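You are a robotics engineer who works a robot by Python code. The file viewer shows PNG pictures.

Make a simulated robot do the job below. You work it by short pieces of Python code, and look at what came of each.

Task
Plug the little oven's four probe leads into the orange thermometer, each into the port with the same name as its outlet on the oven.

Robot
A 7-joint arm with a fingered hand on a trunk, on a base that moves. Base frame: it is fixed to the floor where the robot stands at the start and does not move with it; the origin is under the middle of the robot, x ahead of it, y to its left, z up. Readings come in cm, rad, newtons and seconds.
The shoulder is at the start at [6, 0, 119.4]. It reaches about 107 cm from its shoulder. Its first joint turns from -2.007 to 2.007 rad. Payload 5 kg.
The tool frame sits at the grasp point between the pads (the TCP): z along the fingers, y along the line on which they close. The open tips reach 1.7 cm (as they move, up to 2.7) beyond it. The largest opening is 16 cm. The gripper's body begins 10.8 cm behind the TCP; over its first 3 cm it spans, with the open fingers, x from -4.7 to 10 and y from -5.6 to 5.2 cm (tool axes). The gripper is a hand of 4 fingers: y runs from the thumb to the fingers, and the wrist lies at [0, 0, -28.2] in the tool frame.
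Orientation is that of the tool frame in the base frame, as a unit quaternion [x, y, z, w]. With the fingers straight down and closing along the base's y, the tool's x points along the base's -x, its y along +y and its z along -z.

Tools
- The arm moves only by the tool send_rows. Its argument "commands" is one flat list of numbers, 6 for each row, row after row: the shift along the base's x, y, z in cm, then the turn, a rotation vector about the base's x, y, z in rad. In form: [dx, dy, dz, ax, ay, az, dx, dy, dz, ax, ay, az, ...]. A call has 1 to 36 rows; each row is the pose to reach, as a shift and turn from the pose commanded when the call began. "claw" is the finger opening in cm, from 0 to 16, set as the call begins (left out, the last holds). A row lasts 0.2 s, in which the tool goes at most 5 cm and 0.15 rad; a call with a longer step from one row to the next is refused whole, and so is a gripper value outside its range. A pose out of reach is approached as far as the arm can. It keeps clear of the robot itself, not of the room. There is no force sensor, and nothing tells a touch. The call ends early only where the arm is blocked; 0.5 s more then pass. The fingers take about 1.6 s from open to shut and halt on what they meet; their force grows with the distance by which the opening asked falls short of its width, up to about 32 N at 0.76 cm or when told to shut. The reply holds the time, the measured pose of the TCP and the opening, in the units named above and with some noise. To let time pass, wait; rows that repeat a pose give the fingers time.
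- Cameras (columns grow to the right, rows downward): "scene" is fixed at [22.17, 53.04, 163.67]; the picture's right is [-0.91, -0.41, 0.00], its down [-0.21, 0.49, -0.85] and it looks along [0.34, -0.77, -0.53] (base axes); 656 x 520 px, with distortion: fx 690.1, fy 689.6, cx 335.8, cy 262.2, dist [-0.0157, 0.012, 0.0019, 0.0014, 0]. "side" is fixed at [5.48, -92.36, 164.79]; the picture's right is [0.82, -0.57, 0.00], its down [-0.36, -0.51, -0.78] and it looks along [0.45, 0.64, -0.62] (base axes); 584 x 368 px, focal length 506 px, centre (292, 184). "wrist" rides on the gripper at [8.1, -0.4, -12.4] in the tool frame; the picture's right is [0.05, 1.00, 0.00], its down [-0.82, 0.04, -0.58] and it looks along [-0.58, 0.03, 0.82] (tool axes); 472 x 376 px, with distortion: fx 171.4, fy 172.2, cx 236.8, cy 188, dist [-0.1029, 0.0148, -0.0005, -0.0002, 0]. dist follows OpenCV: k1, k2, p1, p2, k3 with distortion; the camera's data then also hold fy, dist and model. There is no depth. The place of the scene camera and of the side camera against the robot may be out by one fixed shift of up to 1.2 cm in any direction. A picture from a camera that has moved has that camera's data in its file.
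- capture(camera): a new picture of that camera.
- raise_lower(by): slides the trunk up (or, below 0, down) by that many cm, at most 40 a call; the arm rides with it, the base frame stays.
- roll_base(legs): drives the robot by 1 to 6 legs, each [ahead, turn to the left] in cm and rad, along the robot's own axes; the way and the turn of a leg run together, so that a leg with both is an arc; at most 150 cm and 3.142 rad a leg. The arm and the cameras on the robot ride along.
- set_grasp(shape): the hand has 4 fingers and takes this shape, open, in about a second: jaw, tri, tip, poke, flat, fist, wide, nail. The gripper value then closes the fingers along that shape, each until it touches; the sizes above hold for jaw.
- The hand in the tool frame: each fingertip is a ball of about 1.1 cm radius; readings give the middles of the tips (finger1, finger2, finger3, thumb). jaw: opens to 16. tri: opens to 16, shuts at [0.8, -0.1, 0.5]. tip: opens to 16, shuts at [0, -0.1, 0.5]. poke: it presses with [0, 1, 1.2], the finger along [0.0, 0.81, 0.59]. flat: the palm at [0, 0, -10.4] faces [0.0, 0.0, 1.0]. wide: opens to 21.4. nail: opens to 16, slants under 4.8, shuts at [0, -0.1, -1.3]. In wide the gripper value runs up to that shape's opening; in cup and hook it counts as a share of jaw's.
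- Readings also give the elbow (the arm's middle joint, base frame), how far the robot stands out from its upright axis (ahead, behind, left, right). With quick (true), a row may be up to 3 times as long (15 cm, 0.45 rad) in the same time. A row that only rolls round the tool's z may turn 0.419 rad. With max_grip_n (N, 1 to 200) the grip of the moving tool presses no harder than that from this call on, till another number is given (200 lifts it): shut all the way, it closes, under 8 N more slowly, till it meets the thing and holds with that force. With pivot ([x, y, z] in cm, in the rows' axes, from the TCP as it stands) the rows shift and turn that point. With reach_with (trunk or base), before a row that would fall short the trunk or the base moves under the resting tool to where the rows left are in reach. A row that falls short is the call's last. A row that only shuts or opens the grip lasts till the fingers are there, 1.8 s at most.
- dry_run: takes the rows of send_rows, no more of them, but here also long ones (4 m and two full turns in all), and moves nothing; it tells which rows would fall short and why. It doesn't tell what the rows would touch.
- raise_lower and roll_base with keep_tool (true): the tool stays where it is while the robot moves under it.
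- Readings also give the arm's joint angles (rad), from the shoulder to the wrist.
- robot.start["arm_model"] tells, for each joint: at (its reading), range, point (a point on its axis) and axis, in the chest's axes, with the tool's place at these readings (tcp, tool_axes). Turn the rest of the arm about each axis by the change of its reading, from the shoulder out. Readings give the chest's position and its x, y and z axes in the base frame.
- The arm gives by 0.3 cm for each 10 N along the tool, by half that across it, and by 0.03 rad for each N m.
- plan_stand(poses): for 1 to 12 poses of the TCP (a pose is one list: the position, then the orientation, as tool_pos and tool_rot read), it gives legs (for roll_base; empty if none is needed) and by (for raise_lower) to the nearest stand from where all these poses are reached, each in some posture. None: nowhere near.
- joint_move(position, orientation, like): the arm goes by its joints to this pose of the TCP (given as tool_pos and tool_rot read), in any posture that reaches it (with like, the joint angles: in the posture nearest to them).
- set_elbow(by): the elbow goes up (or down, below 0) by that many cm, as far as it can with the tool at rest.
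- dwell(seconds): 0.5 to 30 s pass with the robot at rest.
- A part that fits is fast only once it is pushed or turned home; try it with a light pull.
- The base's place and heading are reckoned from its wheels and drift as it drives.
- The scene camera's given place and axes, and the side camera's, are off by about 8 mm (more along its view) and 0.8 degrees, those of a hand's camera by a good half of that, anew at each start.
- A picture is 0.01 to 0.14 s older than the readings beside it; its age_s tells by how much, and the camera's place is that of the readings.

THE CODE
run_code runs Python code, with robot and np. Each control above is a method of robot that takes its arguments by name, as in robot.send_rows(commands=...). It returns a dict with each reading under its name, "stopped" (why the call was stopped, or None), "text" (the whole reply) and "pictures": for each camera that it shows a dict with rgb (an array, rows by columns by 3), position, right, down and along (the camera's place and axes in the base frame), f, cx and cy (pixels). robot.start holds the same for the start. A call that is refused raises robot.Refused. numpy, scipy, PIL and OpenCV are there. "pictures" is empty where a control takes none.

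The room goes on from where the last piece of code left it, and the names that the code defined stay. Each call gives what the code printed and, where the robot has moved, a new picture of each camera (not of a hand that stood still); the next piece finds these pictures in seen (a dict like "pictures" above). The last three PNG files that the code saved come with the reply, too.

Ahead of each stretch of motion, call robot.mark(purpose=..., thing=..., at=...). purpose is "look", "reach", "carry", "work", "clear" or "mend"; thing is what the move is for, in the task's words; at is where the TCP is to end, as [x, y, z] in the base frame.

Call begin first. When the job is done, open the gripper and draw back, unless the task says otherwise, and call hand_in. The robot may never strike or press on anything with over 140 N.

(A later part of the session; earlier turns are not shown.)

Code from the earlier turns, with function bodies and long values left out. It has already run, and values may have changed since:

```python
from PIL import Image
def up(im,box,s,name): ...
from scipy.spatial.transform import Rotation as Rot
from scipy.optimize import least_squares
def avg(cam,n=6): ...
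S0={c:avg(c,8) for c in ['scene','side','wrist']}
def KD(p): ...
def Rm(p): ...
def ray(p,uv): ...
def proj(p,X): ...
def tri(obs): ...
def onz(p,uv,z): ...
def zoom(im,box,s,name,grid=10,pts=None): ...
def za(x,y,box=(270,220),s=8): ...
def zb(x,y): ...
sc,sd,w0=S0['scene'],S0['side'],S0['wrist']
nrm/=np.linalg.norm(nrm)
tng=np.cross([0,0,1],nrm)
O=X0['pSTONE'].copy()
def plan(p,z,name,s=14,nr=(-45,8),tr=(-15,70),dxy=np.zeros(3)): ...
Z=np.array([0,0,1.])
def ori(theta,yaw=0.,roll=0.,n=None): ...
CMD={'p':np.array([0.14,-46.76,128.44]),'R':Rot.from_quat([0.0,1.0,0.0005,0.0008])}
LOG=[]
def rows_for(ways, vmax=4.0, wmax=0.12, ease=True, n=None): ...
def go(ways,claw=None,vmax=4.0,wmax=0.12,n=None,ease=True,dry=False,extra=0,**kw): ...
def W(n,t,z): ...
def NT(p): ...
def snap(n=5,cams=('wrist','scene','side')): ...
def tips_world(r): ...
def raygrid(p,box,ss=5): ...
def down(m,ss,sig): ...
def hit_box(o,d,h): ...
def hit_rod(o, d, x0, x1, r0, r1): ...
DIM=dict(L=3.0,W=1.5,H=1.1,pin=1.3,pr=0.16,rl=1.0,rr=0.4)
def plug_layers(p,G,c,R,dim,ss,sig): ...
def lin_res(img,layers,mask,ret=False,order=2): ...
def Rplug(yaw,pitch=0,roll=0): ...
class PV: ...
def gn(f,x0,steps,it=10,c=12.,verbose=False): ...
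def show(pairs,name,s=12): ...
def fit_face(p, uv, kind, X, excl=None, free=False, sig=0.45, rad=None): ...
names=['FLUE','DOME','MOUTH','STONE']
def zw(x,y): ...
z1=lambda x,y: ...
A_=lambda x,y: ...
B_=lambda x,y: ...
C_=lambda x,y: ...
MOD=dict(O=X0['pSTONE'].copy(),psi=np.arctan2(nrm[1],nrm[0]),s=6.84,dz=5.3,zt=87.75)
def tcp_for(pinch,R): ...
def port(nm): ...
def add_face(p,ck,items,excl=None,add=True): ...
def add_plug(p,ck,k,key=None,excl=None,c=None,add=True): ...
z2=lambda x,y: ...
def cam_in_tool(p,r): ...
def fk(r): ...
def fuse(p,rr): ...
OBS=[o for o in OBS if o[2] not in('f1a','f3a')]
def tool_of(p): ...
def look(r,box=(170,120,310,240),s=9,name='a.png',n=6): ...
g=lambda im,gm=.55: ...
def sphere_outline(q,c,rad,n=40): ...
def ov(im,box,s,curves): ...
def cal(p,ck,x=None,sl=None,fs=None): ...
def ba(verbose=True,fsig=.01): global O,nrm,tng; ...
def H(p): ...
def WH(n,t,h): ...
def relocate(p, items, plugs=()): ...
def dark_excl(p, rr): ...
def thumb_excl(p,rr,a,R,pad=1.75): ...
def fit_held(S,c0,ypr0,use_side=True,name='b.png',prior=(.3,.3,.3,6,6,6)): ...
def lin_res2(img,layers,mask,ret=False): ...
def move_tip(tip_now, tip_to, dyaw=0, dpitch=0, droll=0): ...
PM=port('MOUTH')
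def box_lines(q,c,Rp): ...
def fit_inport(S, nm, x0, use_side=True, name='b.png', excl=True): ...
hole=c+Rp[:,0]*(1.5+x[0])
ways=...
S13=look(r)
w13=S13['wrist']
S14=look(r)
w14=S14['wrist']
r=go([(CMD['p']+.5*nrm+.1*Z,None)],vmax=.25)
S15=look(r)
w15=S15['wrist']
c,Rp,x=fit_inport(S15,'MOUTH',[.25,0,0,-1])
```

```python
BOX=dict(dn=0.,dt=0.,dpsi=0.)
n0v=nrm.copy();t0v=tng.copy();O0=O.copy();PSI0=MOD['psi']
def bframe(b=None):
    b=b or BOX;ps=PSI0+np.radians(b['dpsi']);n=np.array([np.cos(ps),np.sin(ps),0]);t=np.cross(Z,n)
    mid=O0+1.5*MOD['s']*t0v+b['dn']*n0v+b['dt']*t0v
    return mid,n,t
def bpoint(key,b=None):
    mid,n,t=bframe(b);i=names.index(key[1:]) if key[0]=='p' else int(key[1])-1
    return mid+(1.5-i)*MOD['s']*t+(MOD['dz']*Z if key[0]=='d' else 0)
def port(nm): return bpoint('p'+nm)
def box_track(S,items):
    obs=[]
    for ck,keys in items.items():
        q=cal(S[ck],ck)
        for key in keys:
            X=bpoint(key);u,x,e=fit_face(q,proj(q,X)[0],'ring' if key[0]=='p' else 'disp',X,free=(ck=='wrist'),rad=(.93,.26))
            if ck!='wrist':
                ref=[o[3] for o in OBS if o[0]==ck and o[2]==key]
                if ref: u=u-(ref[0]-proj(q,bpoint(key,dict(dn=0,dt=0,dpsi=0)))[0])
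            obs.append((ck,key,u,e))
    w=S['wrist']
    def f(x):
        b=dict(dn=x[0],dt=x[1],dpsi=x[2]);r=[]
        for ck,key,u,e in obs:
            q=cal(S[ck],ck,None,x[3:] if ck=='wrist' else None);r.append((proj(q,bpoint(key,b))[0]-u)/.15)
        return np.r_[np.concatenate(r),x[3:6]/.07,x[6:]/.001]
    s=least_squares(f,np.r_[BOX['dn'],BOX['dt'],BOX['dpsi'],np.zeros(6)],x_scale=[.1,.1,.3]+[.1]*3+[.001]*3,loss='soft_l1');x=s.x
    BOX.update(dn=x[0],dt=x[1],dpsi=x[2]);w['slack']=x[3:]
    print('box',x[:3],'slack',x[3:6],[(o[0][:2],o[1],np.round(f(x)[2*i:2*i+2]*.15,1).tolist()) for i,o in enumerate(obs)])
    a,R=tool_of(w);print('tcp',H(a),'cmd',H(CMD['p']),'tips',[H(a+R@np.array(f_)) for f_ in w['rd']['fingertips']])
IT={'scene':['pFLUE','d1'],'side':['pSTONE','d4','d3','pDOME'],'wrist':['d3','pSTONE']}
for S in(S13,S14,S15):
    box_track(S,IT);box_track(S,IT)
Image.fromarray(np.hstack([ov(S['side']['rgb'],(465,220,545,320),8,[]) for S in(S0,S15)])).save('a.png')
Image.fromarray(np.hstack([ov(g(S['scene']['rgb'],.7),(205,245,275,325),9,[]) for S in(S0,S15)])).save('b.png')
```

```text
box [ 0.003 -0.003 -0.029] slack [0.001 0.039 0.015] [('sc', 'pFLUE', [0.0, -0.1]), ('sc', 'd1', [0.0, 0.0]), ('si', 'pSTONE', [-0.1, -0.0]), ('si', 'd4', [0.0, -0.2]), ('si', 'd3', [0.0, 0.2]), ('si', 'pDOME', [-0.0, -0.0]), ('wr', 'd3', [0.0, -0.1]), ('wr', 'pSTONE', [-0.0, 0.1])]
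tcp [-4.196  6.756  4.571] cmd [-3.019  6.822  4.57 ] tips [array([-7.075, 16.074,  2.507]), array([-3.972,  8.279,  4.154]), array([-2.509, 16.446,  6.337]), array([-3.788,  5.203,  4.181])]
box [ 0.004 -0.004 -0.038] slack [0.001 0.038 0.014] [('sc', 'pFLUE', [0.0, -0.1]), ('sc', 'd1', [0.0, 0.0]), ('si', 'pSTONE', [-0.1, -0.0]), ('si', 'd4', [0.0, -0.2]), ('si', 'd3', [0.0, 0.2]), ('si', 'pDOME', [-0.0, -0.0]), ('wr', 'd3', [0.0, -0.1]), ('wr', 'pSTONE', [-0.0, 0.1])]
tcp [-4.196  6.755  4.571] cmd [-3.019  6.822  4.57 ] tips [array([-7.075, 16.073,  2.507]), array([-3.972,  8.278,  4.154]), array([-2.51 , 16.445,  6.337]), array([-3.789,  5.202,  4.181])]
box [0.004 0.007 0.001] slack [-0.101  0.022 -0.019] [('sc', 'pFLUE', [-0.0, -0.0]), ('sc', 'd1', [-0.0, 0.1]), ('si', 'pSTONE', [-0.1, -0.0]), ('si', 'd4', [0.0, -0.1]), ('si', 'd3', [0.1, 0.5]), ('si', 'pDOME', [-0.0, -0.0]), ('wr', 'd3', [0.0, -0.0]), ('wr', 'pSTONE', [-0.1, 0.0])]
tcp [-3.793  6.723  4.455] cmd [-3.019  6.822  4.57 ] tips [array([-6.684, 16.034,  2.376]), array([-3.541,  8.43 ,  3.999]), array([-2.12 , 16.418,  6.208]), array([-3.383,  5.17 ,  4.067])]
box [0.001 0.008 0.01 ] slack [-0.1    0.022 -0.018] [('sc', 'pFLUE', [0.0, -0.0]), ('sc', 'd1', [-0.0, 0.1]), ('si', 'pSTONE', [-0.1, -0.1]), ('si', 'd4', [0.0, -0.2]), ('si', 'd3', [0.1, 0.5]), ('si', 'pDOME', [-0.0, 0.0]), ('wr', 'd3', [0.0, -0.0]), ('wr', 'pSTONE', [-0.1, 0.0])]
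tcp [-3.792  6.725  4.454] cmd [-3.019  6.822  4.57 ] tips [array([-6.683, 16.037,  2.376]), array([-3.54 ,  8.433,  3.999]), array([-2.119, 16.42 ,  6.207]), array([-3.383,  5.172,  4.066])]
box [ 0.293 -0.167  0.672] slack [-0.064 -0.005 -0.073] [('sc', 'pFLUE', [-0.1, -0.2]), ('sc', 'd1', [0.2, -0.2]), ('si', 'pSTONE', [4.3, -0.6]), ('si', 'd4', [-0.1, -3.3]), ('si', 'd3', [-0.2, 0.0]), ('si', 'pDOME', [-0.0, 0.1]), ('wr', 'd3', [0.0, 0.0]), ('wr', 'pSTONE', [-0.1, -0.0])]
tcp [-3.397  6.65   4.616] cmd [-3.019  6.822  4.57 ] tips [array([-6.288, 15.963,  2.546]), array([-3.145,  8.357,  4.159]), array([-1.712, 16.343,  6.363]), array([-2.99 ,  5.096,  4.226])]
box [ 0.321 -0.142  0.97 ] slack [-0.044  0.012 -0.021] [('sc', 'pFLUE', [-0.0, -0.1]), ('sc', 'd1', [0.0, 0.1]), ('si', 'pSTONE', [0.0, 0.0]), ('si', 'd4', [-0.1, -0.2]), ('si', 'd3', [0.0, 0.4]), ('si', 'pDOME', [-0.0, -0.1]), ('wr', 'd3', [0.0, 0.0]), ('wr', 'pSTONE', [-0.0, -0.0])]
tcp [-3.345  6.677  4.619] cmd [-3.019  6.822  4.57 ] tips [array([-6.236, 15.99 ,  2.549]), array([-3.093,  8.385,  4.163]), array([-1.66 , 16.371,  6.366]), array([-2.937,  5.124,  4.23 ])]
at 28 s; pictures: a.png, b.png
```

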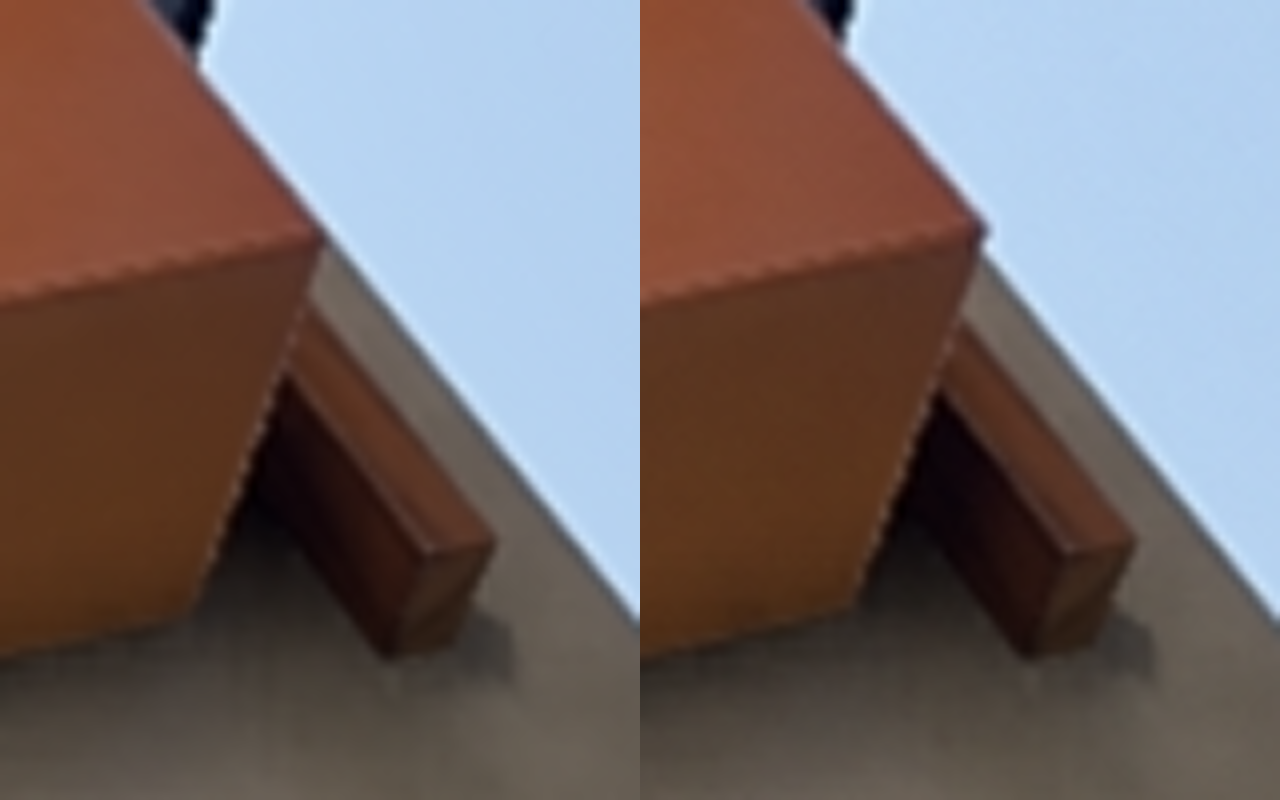

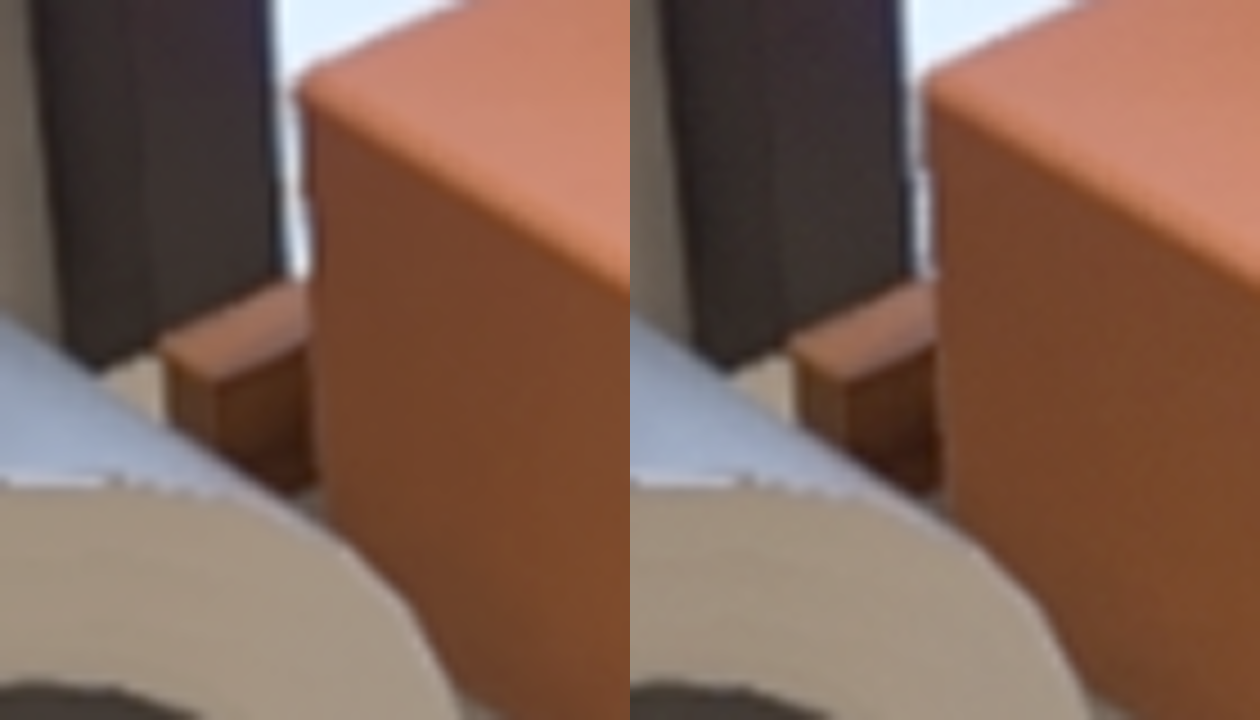

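```python
qs=cal(sd,'side');qc=cal(sc,'scene');zt=MOD['zt']
zs=lambda x,y:za(x,y,(465,220),8)
print('box rear bottom',H(onz(qs,zs(193,620),zt)),'batten front bottom',H(onz(qs,zs(393,657),zt)),'rear bottom',H(onz(qs,zs(452,648),zt)))
for h in(2.5,3,3.5):
    print(h,H(onz(qs,zs(425,553),zt+h)),H(onz(qc,za(217,380,(205,245),9),zt+h)))
print('box top rear',H(onz(qs,zs(325,237),zt+13)),H(onz(qc,za(297,85,(205,245),9),zt+13)), 'top front',H(onz(qs,zb(915,615),zt+13)))
def fit_inport(S,nm,x0,use_side=True,name='b.png',excl=True,pad=1.55):
    w=S['wrist'];rr=w['rd'];a,R=tool_of(w);q=cal(w,'wrist');qs=cal(S['side'],'side');mid,nb,tb=bframe();psi=np.degrees(PSI0)+BOX['dpsi']
    def pose(x):
        Rp=Rplug(psi+x[1],x[2],x[3]);return port(nm)+x[4]*tb+x[5]*Z-Rp[:,0]*(x[0]+DIM['L']/2),Rp
    x0=np.r_[x0,0,0].astype(float);x=x0.copy()
    for rep in range(2):
        c,Rp=pose(x);pvs=[PV(q,c,Rp,sig=.5,excl=dark_excl(w,rr),grow=2.2)]
        if use_side: pvs.append(PV(qs,c,Rp,sig=.45,excl=thumb_excl(qs,rr,a,R,pad),grow=2))
        def f(x):
            c,Rp=pose(x);out=[];d=dict(DIM);d['pin']=max(min(DIM['pin'],x[0]+.1),.17)
            for pv in pvs:
                L=plug_layers(pv.p,pv.G,c,Rp,d,pv.ss,pv.sig)
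                G=pv.G@Rm(pv.p);o=pv.p['position'];P=port(nm);Q=o+G*(((P-o)@nb)/(G@nb))[...,None]-P
                ring=down(np.linalg.norm(Q,axis=-1)<.92,pv.ss,pv.sig)*np.clip(1-np.sum(L,0),0,1)
                out.append(lin_res2(pv.img,L+[ring],pv.mask))
            return np.r_[np.concatenate(out),(x-x0)/np.array([.5,6,8,6,.03,.03])*12]
        x,e=gn(f,x,[.04,.7,.7,1.5,.03,.03],it=8)
    c,Rp=pose(x);print('gap,yaw,pitch,roll,dt,dz',x,'centre',H(c),'rear',H(c-Rp[:,0]*1.5),'rms',round(e,1))
    uv=proj(q,c)[0].astype(int);us=proj(qs,c)[0].astype(int)
    Image.fromarray(np.hstack([ov(g(w['rgb']),(uv[0]-25,uv[1]-32,uv[0]+25,uv[1]+33),13,box_lines(q,c,Rp)),ov(g(S['side']['rgb']),(us[0]-25,us[1]-32,us[0]+25,us[1]+33),13,box_lines(qs,c,Rp))])).save(name)
    return c,Rp,x
c,Rp,x=fit_inport(S15,'MOUTH',[.45,-3,0,-1])
Image.fromarray(np.hstack([ov(g(S['side']['rgb'],.8),(383,238,413,264),15,[]) for S in(S13,S14,S15)])).save('a.png')
Image.fromarray(np.hstack([ov(g(S['scene']['rgb'],.8),(348,272,378,298),15,[]) for S in(S13,S14,S15)])).save('c.png')
```

```text
box rear bottom [12.917 -4.724  0.   ] batten front bottom [16.861 -6.829  0.   ] rear bottom [18.348 -6.932  0.   ]
2.5 [17.507 -5.946  2.5  ] [18.279 23.661  2.5  ]
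3 [17.134 -6.282  3.   ] [17.647 24.1    3.   ]
3.5 [16.76  -6.617  3.5  ] [17.014 24.539  3.5  ]
box top rear [12.596 -4.785 13.   ] [12.225 25.441 13.   ] top front [ 0.228 -4.613 13.   ]
gap,yaw,pitch,roll,dt,dz [ 0.503 -3.071  0.639 -3.298 -0.015  0.073] centre [-1.622  6.75   4.241] rear [-3.121  6.805  4.224] rms 8.8
at 28 s; pictures: b.png, a.png, c.png
```

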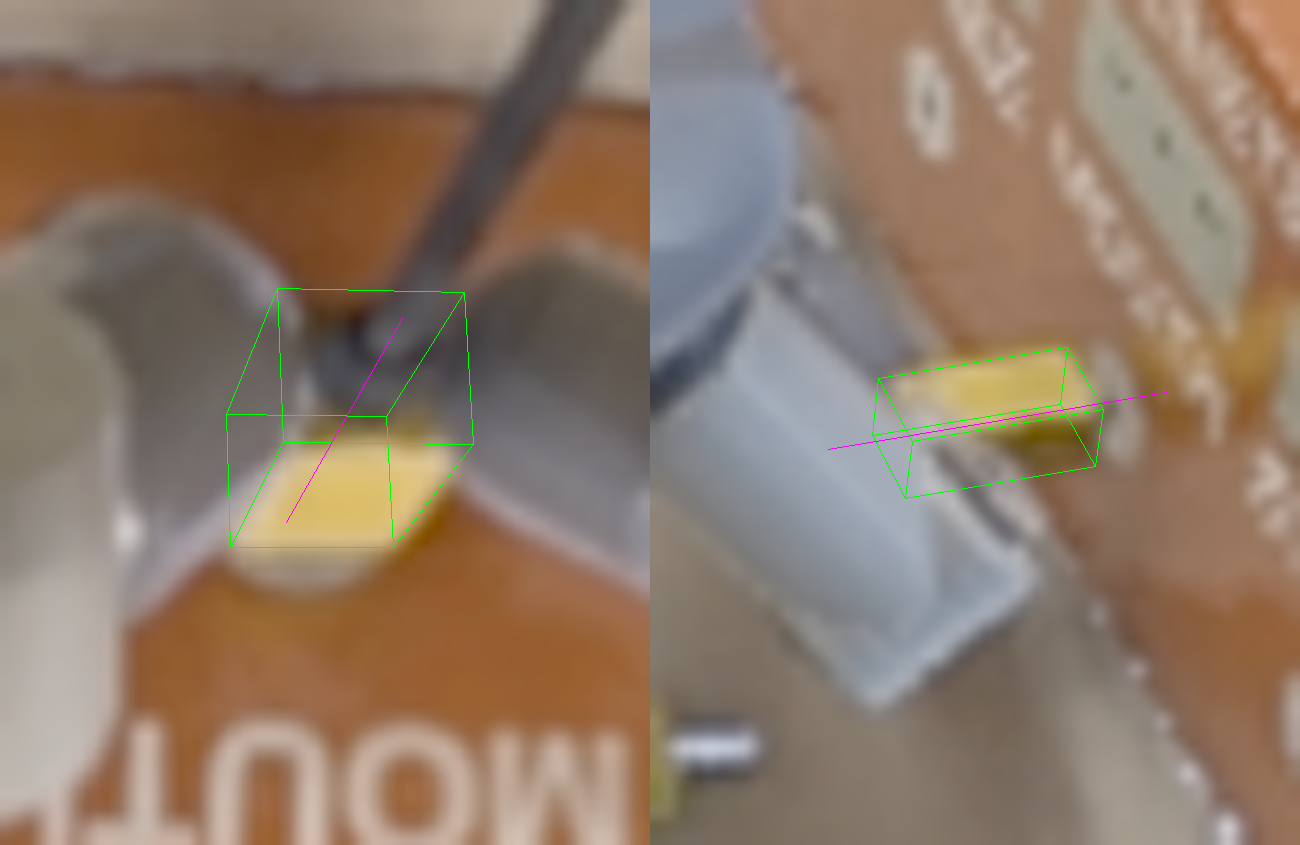

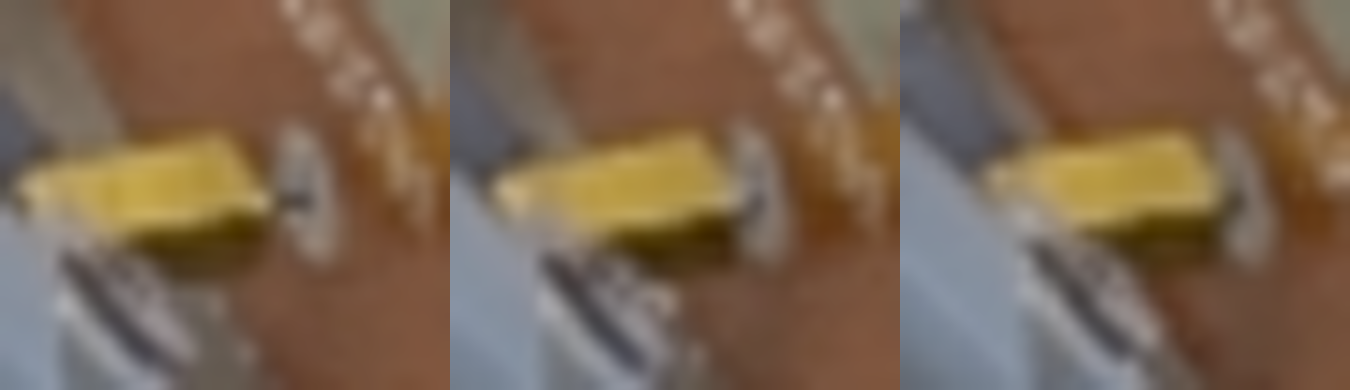

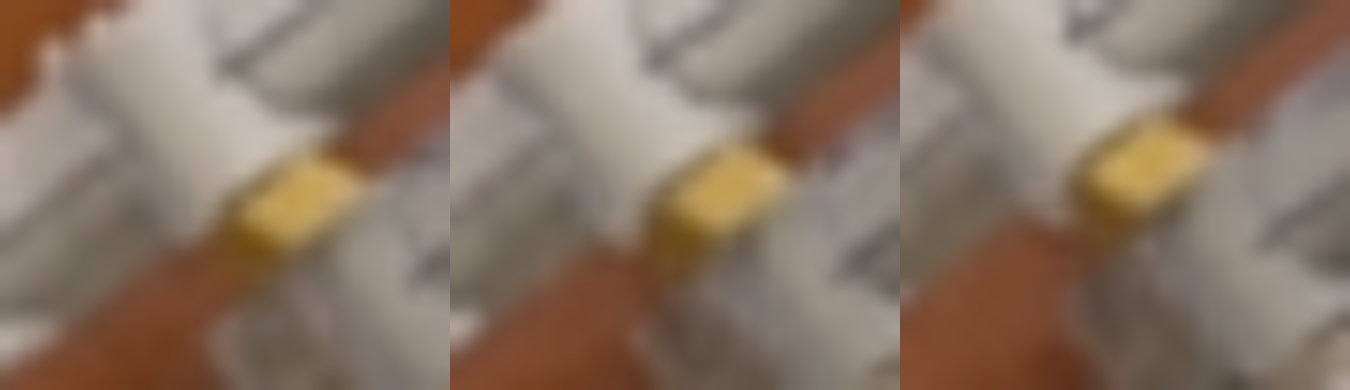

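```python
robot.mark(purpose='work',thing='MOUTH lead plug, light pull',at=[float(v) for v in CMD['p']-.55*nrm])
r=go([(CMD['p']-.55*nrm-.17*tng-.05*Z,None)],vmax=.25)
S16=look(r);w16=S16['wrist']
box_track(S16,IT);box_track(S16,IT)
c,Rp,x=fit_inport(S16,'MOUTH',[.6,-2,0,-1])
Image.fromarray(np.hstack([ov(g(S['side']['rgb'],.8),(383,238,413,264),15,[]) for S in(S14,S15,S16)])).save('c.png')
```

```text
rows 5 t 29.2 stopped None pos [58.73, -46.34, 92.9] err(n,t,z) [ 0.08  -0.075  0.211] rot err [-0.     0.005 -0.001] open 1.04 tips [[3.05, 9.48, 0.45], [-0.07, 1.41, 0.6], [-2.92, 9.55, 0.36], [0.01, -1.59, 0.45]]
box [ 0.341 -0.155  1.04 ] slack [-0.01   0.048  0.025] [('sc', 'pFLUE', [-0.1, -0.1]), ('sc', 'd1', [0.1, -0.0]), ('si', 'pSTONE', [-0.0, 0.0]), ('si', 'd4', [-0.0, -0.2]), ('si', 'd3', [0.0, 0.4]), ('si', 'pDOME', [-0.0, -0.0]), ('wr', 'd3', [-0.0, 0.0]), ('wr', 'pSTONE', [0.0, 0.0])]
tcp [-3.417  6.629  4.621] cmd [-3.569  6.652  4.52 ] tips [array([-6.299, 15.941,  2.534]), array([-3.106,  8.079,  4.228]), array([-1.743, 16.324,  6.374]), array([-3.007,  5.076,  4.235])]
box [ 0.342 -0.156  1.049] slack [-0.009  0.048  0.02 ] [('sc', 'pFLUE', [-0.0, -0.1]), ('sc', 'd1', [0.1, 0.0]), ('si', 'pSTONE', [0.0, 0.0]), ('si', 'd4', [-0.1, -0.2]), ('si', 'd3', [0.0, 0.4]), ('si', 'pDOME', [-0.0, -0.0]), ('wr', 'd3', [-0.0, 0.0]), ('wr', 'pSTONE', [0.0, 0.0])]
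tcp [-3.422  6.629  4.622] cmd [-3.569  6.652  4.52 ] tips [array([-6.304, 15.941,  2.534]), array([-3.111,  8.079,  4.228]), array([-1.748, 16.324,  6.374]), array([-3.012,  5.076,  4.235])]
gap,yaw,pitch,roll,dt,dz [ 0.467 -2.821  1.278 -2.539 -0.007  0.076] centre [-1.561  6.732  4.222] rear [-3.06   6.778  4.189] rms 8.7
at 29 s; pictures: scene, wrist, side, a.png, b.png, c.png
```

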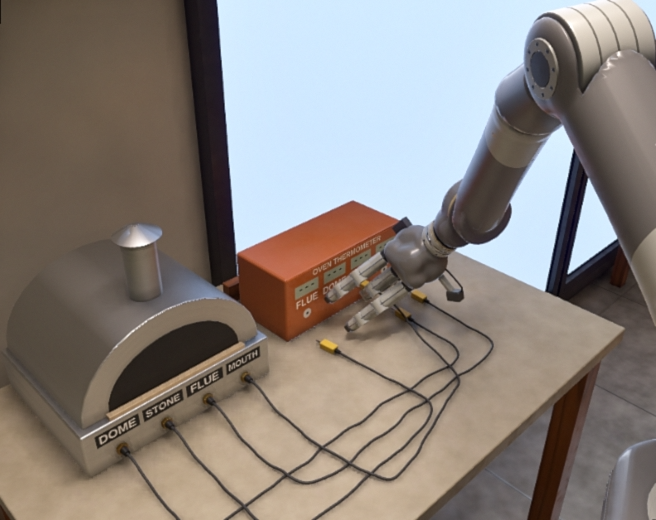

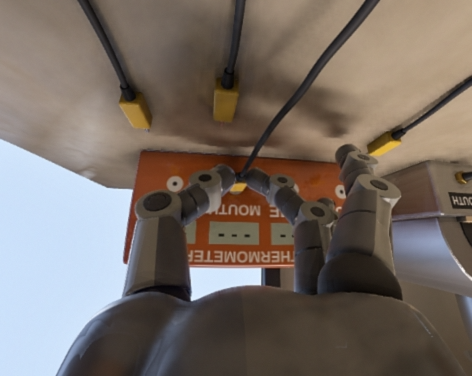

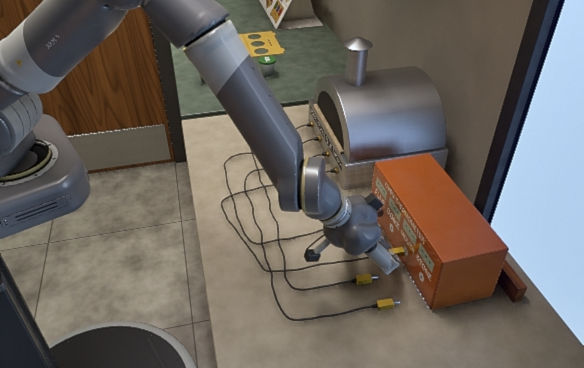

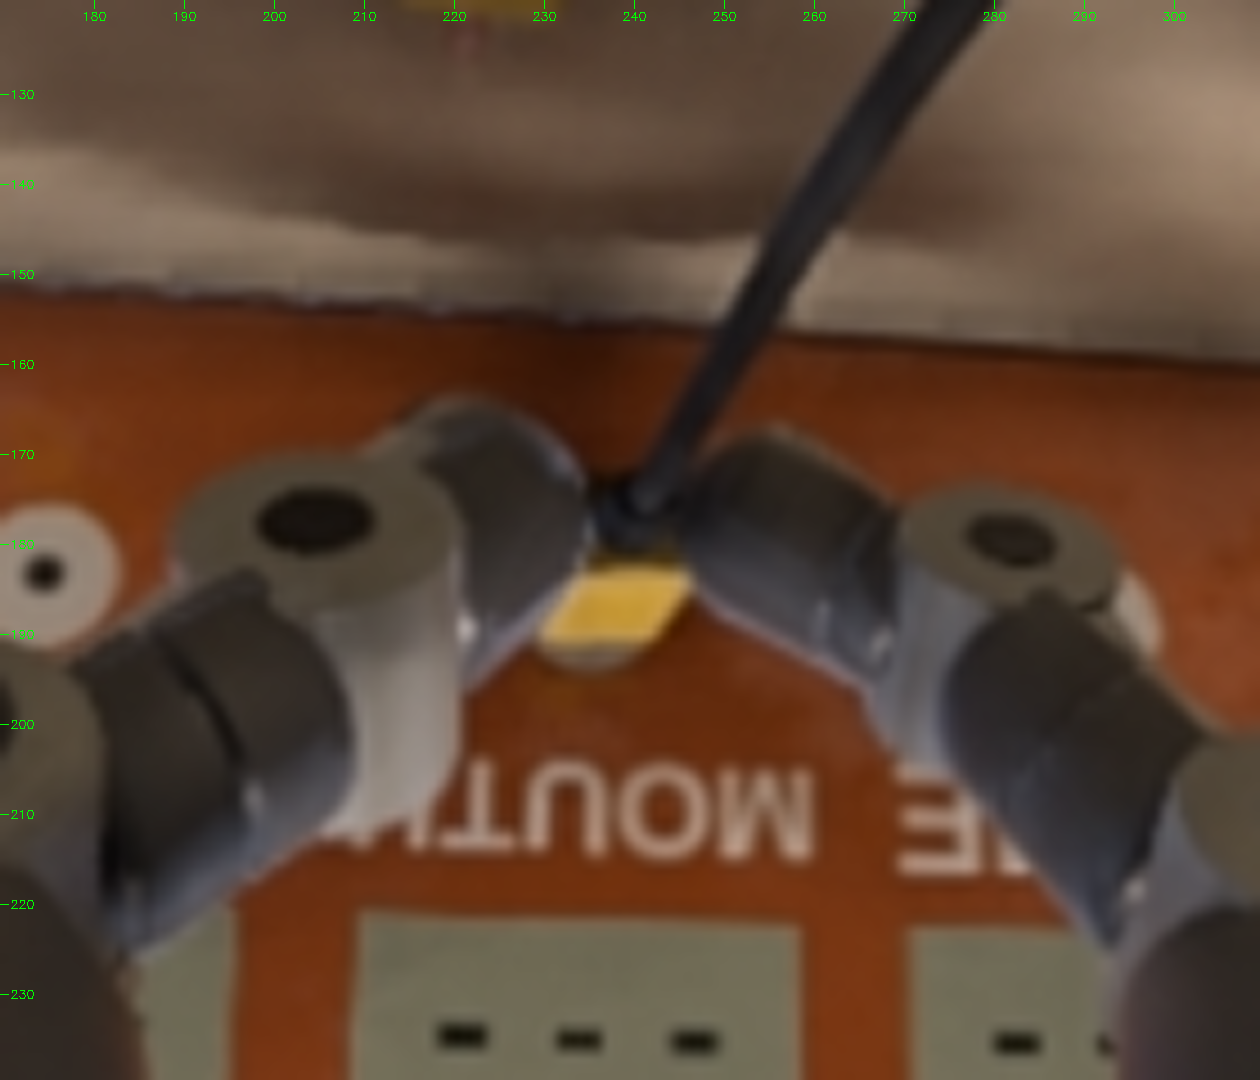

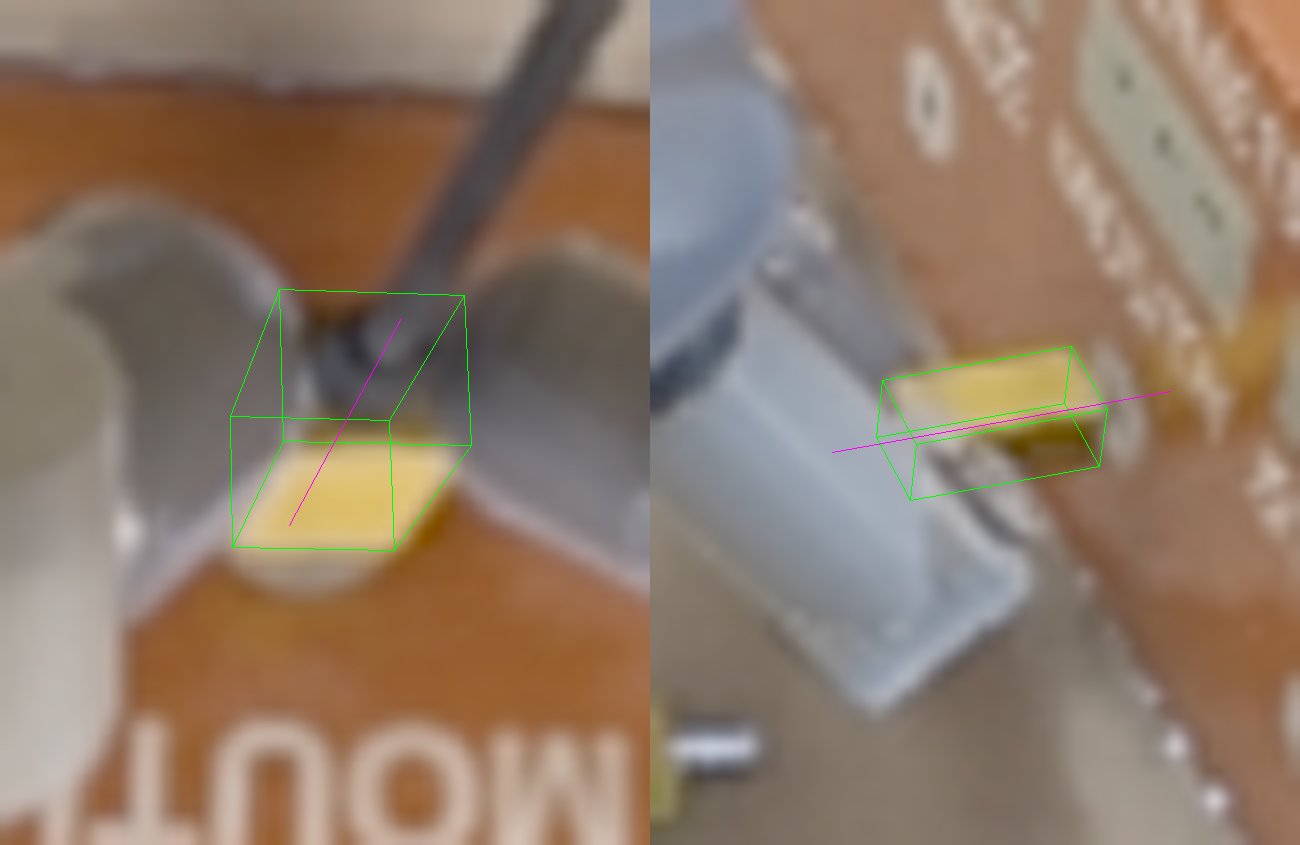

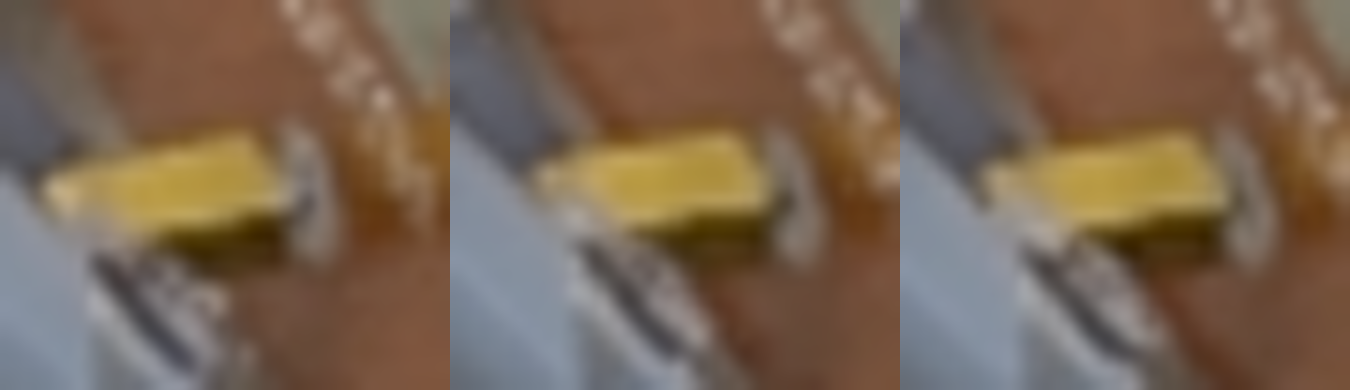

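```python
p0=CMD['p'].copy()
rows=[[0]*6]*3+[list(-k*nrm+.05*Z)+[0,0,0] for k in(.1,.22,.36,.45)]
def raw(rows,**kw):
    rows=np.array(rows,float);r=robot.send_rows(commands=[float(v) for v in rows.ravel()],**kw)
    CMD['p']=CMD['p']+rows[-1,:3];CMD['R']=Rot.from_rotvec(rows[-1,3:])*CMD['R'];LOG.append({k:v for k,v in r.items() if k!='pictures'})
    e=np.array(r['tool_pos'])-CMD['p'];print('t',r['time_s'],r['stopped'],'err',np.array([e@nrm,e@tng,e[2]]),'open',r['opening'],r['fingertips']);return r
r=raw(rows,max_grip_n=4)
S17=look(r);w17=S17['wrist']
box_track(S17,IT)
c,Rp,x=fit_inport(S17,'MOUTH',[.7,-2,0,-1])
Image.fromarray(np.hstack([ov(g(S['side']['rgb'],.8),(383,238,413,264),15,[]) for S in(S15,S16,S17)])).save('c.png')
```

```text
t 31.1 None err [ 0.051 -0.193  0.031] open 0.92 [[3.0, 10.48, -0.08], [-0.04, 1.3, 0.44], [-2.98, 10.46, -0.16], [0.0, -1.54, 0.27]]
box [ 0.343 -0.156  0.998] slack [-0.031  0.125  0.054] [('sc', 'pFLUE', [-0.1, -0.1]), ('sc', 'd1', [0.2, -0.1]), ('si', 'pSTONE', [-0.0, -0.0]), ('si', 'd4', [-0.0, -0.2]), ('si', 'd3', [-0.0, 0.1]), ('si', 'pDOME', [-0.0, -0.0]), ('wr', 'd3', [-0.0, -0.1]), ('wr', 'pSTONE', [0.0, 0.1])]
tcp [-3.9    6.505  4.563] cmd [-4.019  6.652  4.57 ] tips [array([-7.142, 16.788,  2.955]), array([-3.701,  7.832,  4.274]), array([-2.56 , 17.067,  6.789]), array([-3.603,  4.989,  4.321])]
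gap,yaw,pitch,roll,dt,dz [ 0.493 -0.811  2.114 -0.52  -0.021  0.055] centre [-1.588  6.65   4.172] rear [-3.087  6.645  4.117] rms 8.3
at 31 s; pictures: scene, wrist, side, a.png, b.png, c.png
```

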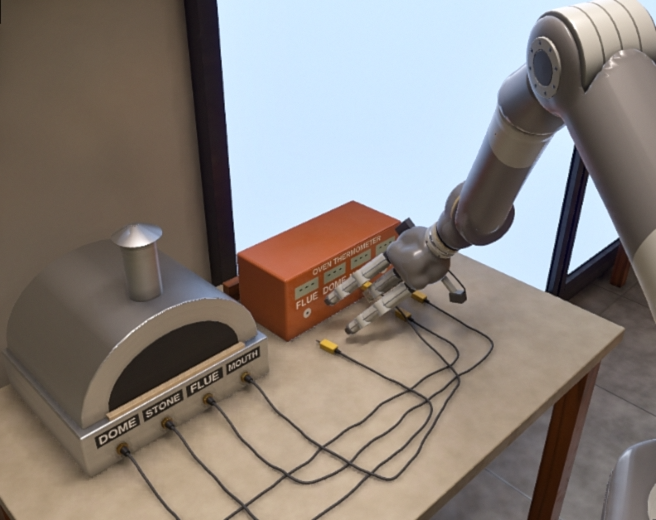

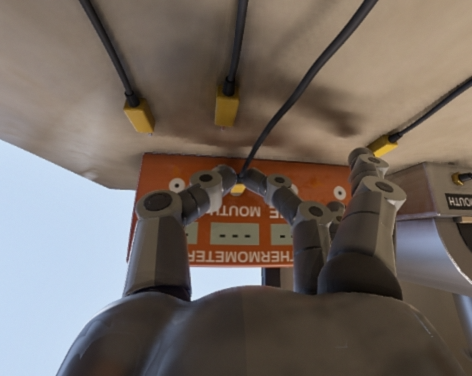

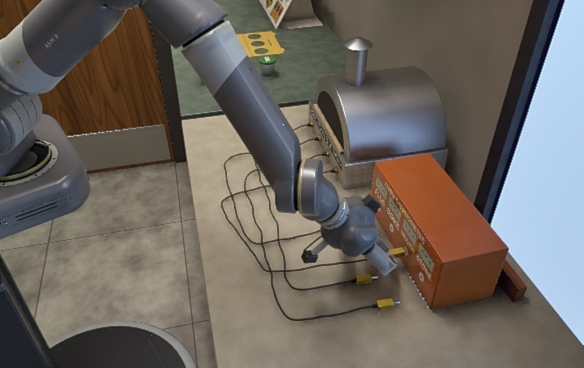

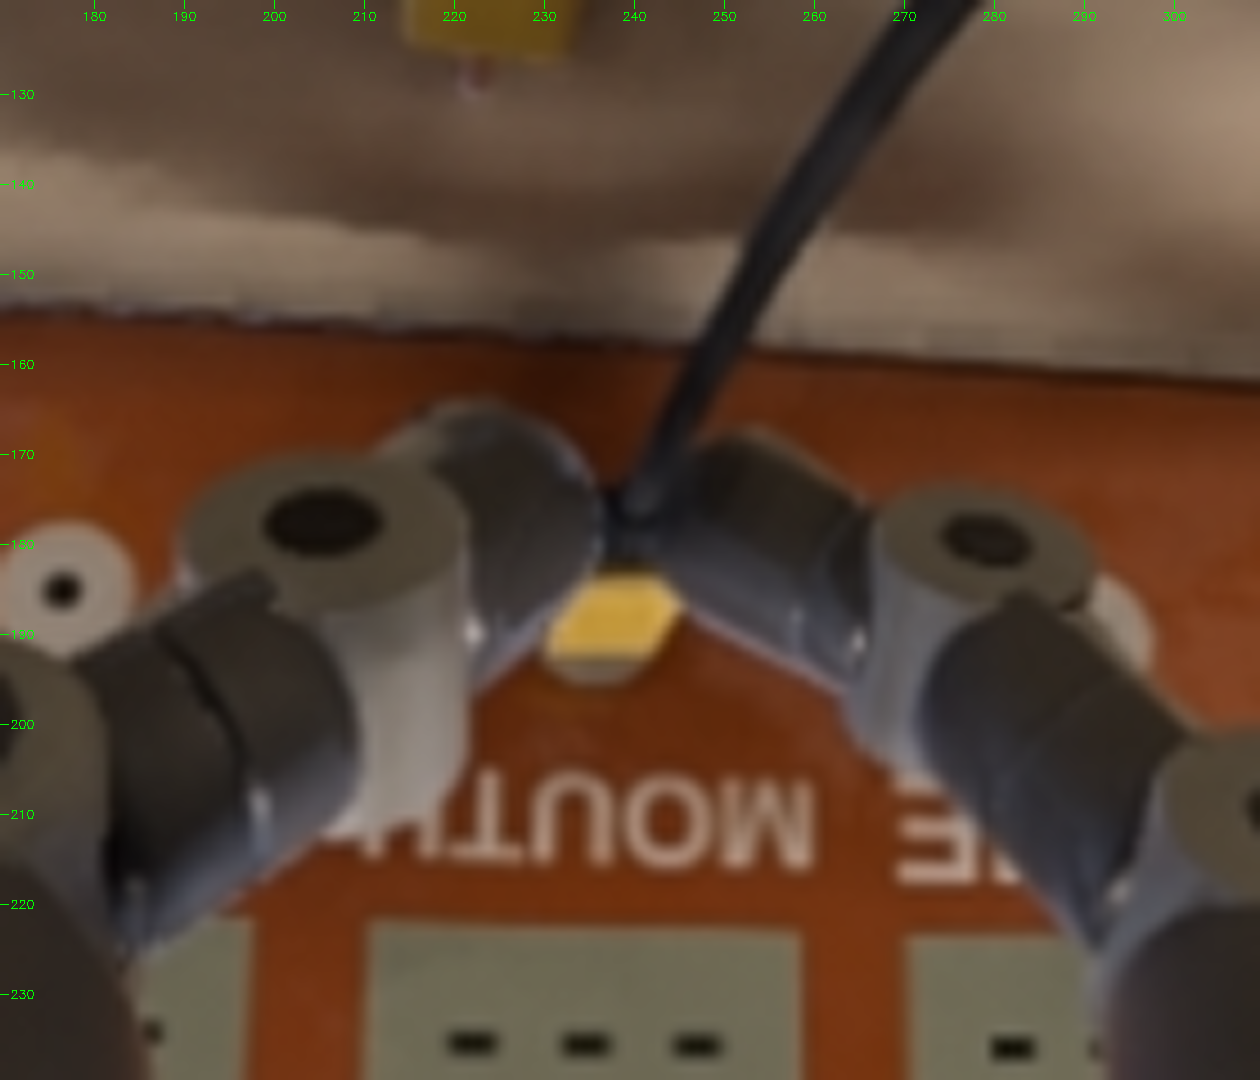

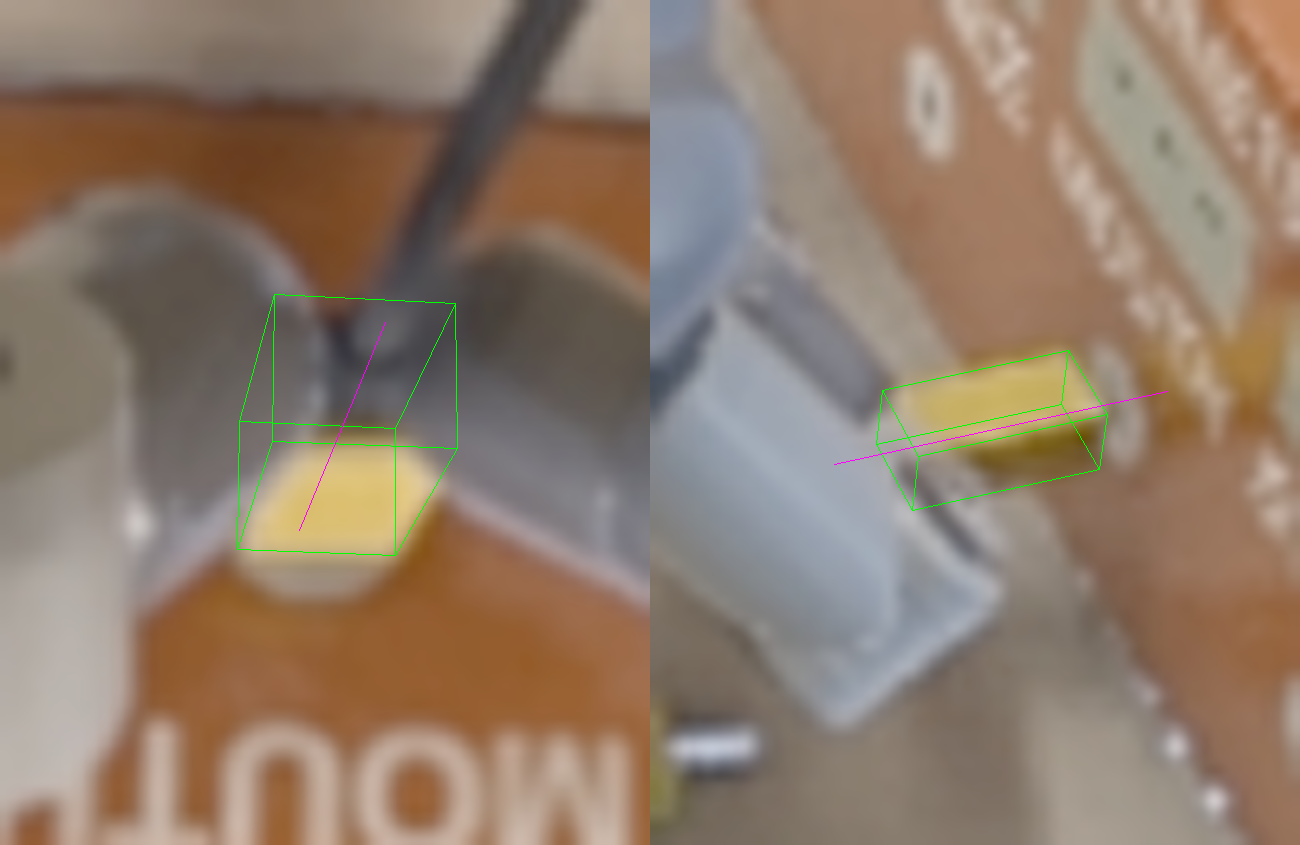

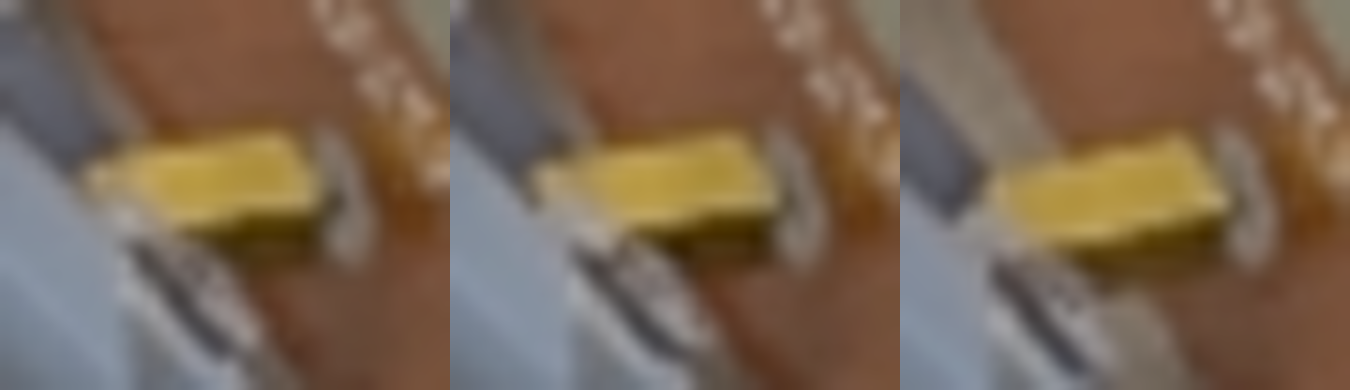

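```python
rows=[[0]*6]*2+[list(-k*nrm+.1*tng*k)+[0,0,0] for k in(.12,.26,.4)]
r=raw(rows,max_grip_n=7)
S18=look(r);w18=S18['wrist']
box_track(S18,IT)
c,Rp,x=fit_inport(S18,'MOUTH',[.7,-1,1,-1])
Image.fromarray(np.hstack([ov(g(S['side']['rgb'],.8),(383,238,413,264),15,[]) for S in(S16,S17,S18)])).save('c.png')
```

```text
t 32.5 None err [ 0.128 -0.173  0.021] open 0.6 [[3.02, 10.98, -0.34], [0.0, 1.19, 0.57], [-2.98, 10.9, -0.31], [0.01, -1.38, 0.28]]
box [ 0.337 -0.161  0.975] slack [0.005 0.109 0.037] [('sc', 'pFLUE', [-0.0, -0.1]), ('sc', 'd1', [0.1, -0.0]), ('si', 'pSTONE', [-0.0, 0.1]), ('si', 'd4', [-0.0, -0.1]), ('si', 'd3', [-0.0, 0.0]), ('si', 'pDOME', [-0.0, -0.0]), ('wr', 'd3', [-0.0, -0.0]), ('wr', 'pSTONE', [0.0, 0.1])]
tcp [-4.209  6.574  4.608] cmd [-4.419  6.692  4.57 ] tips [array([-7.669, 17.334,  3.175]), array([-3.95 ,  7.798,  4.189]), array([-3.003, 17.569,  6.94 ]), array([-3.927,  5.217,  4.358])]
gap,yaw,pitch,roll,dt,dz [ 0.493 -1.054  1.896 -1.693 -0.018  0.046] centre [-1.597  6.658  4.17 ] rear [-3.096  6.66   4.121] rms 9.0
at 32 s; pictures: scene, wrist, side, a.png, b.png, c.png
```

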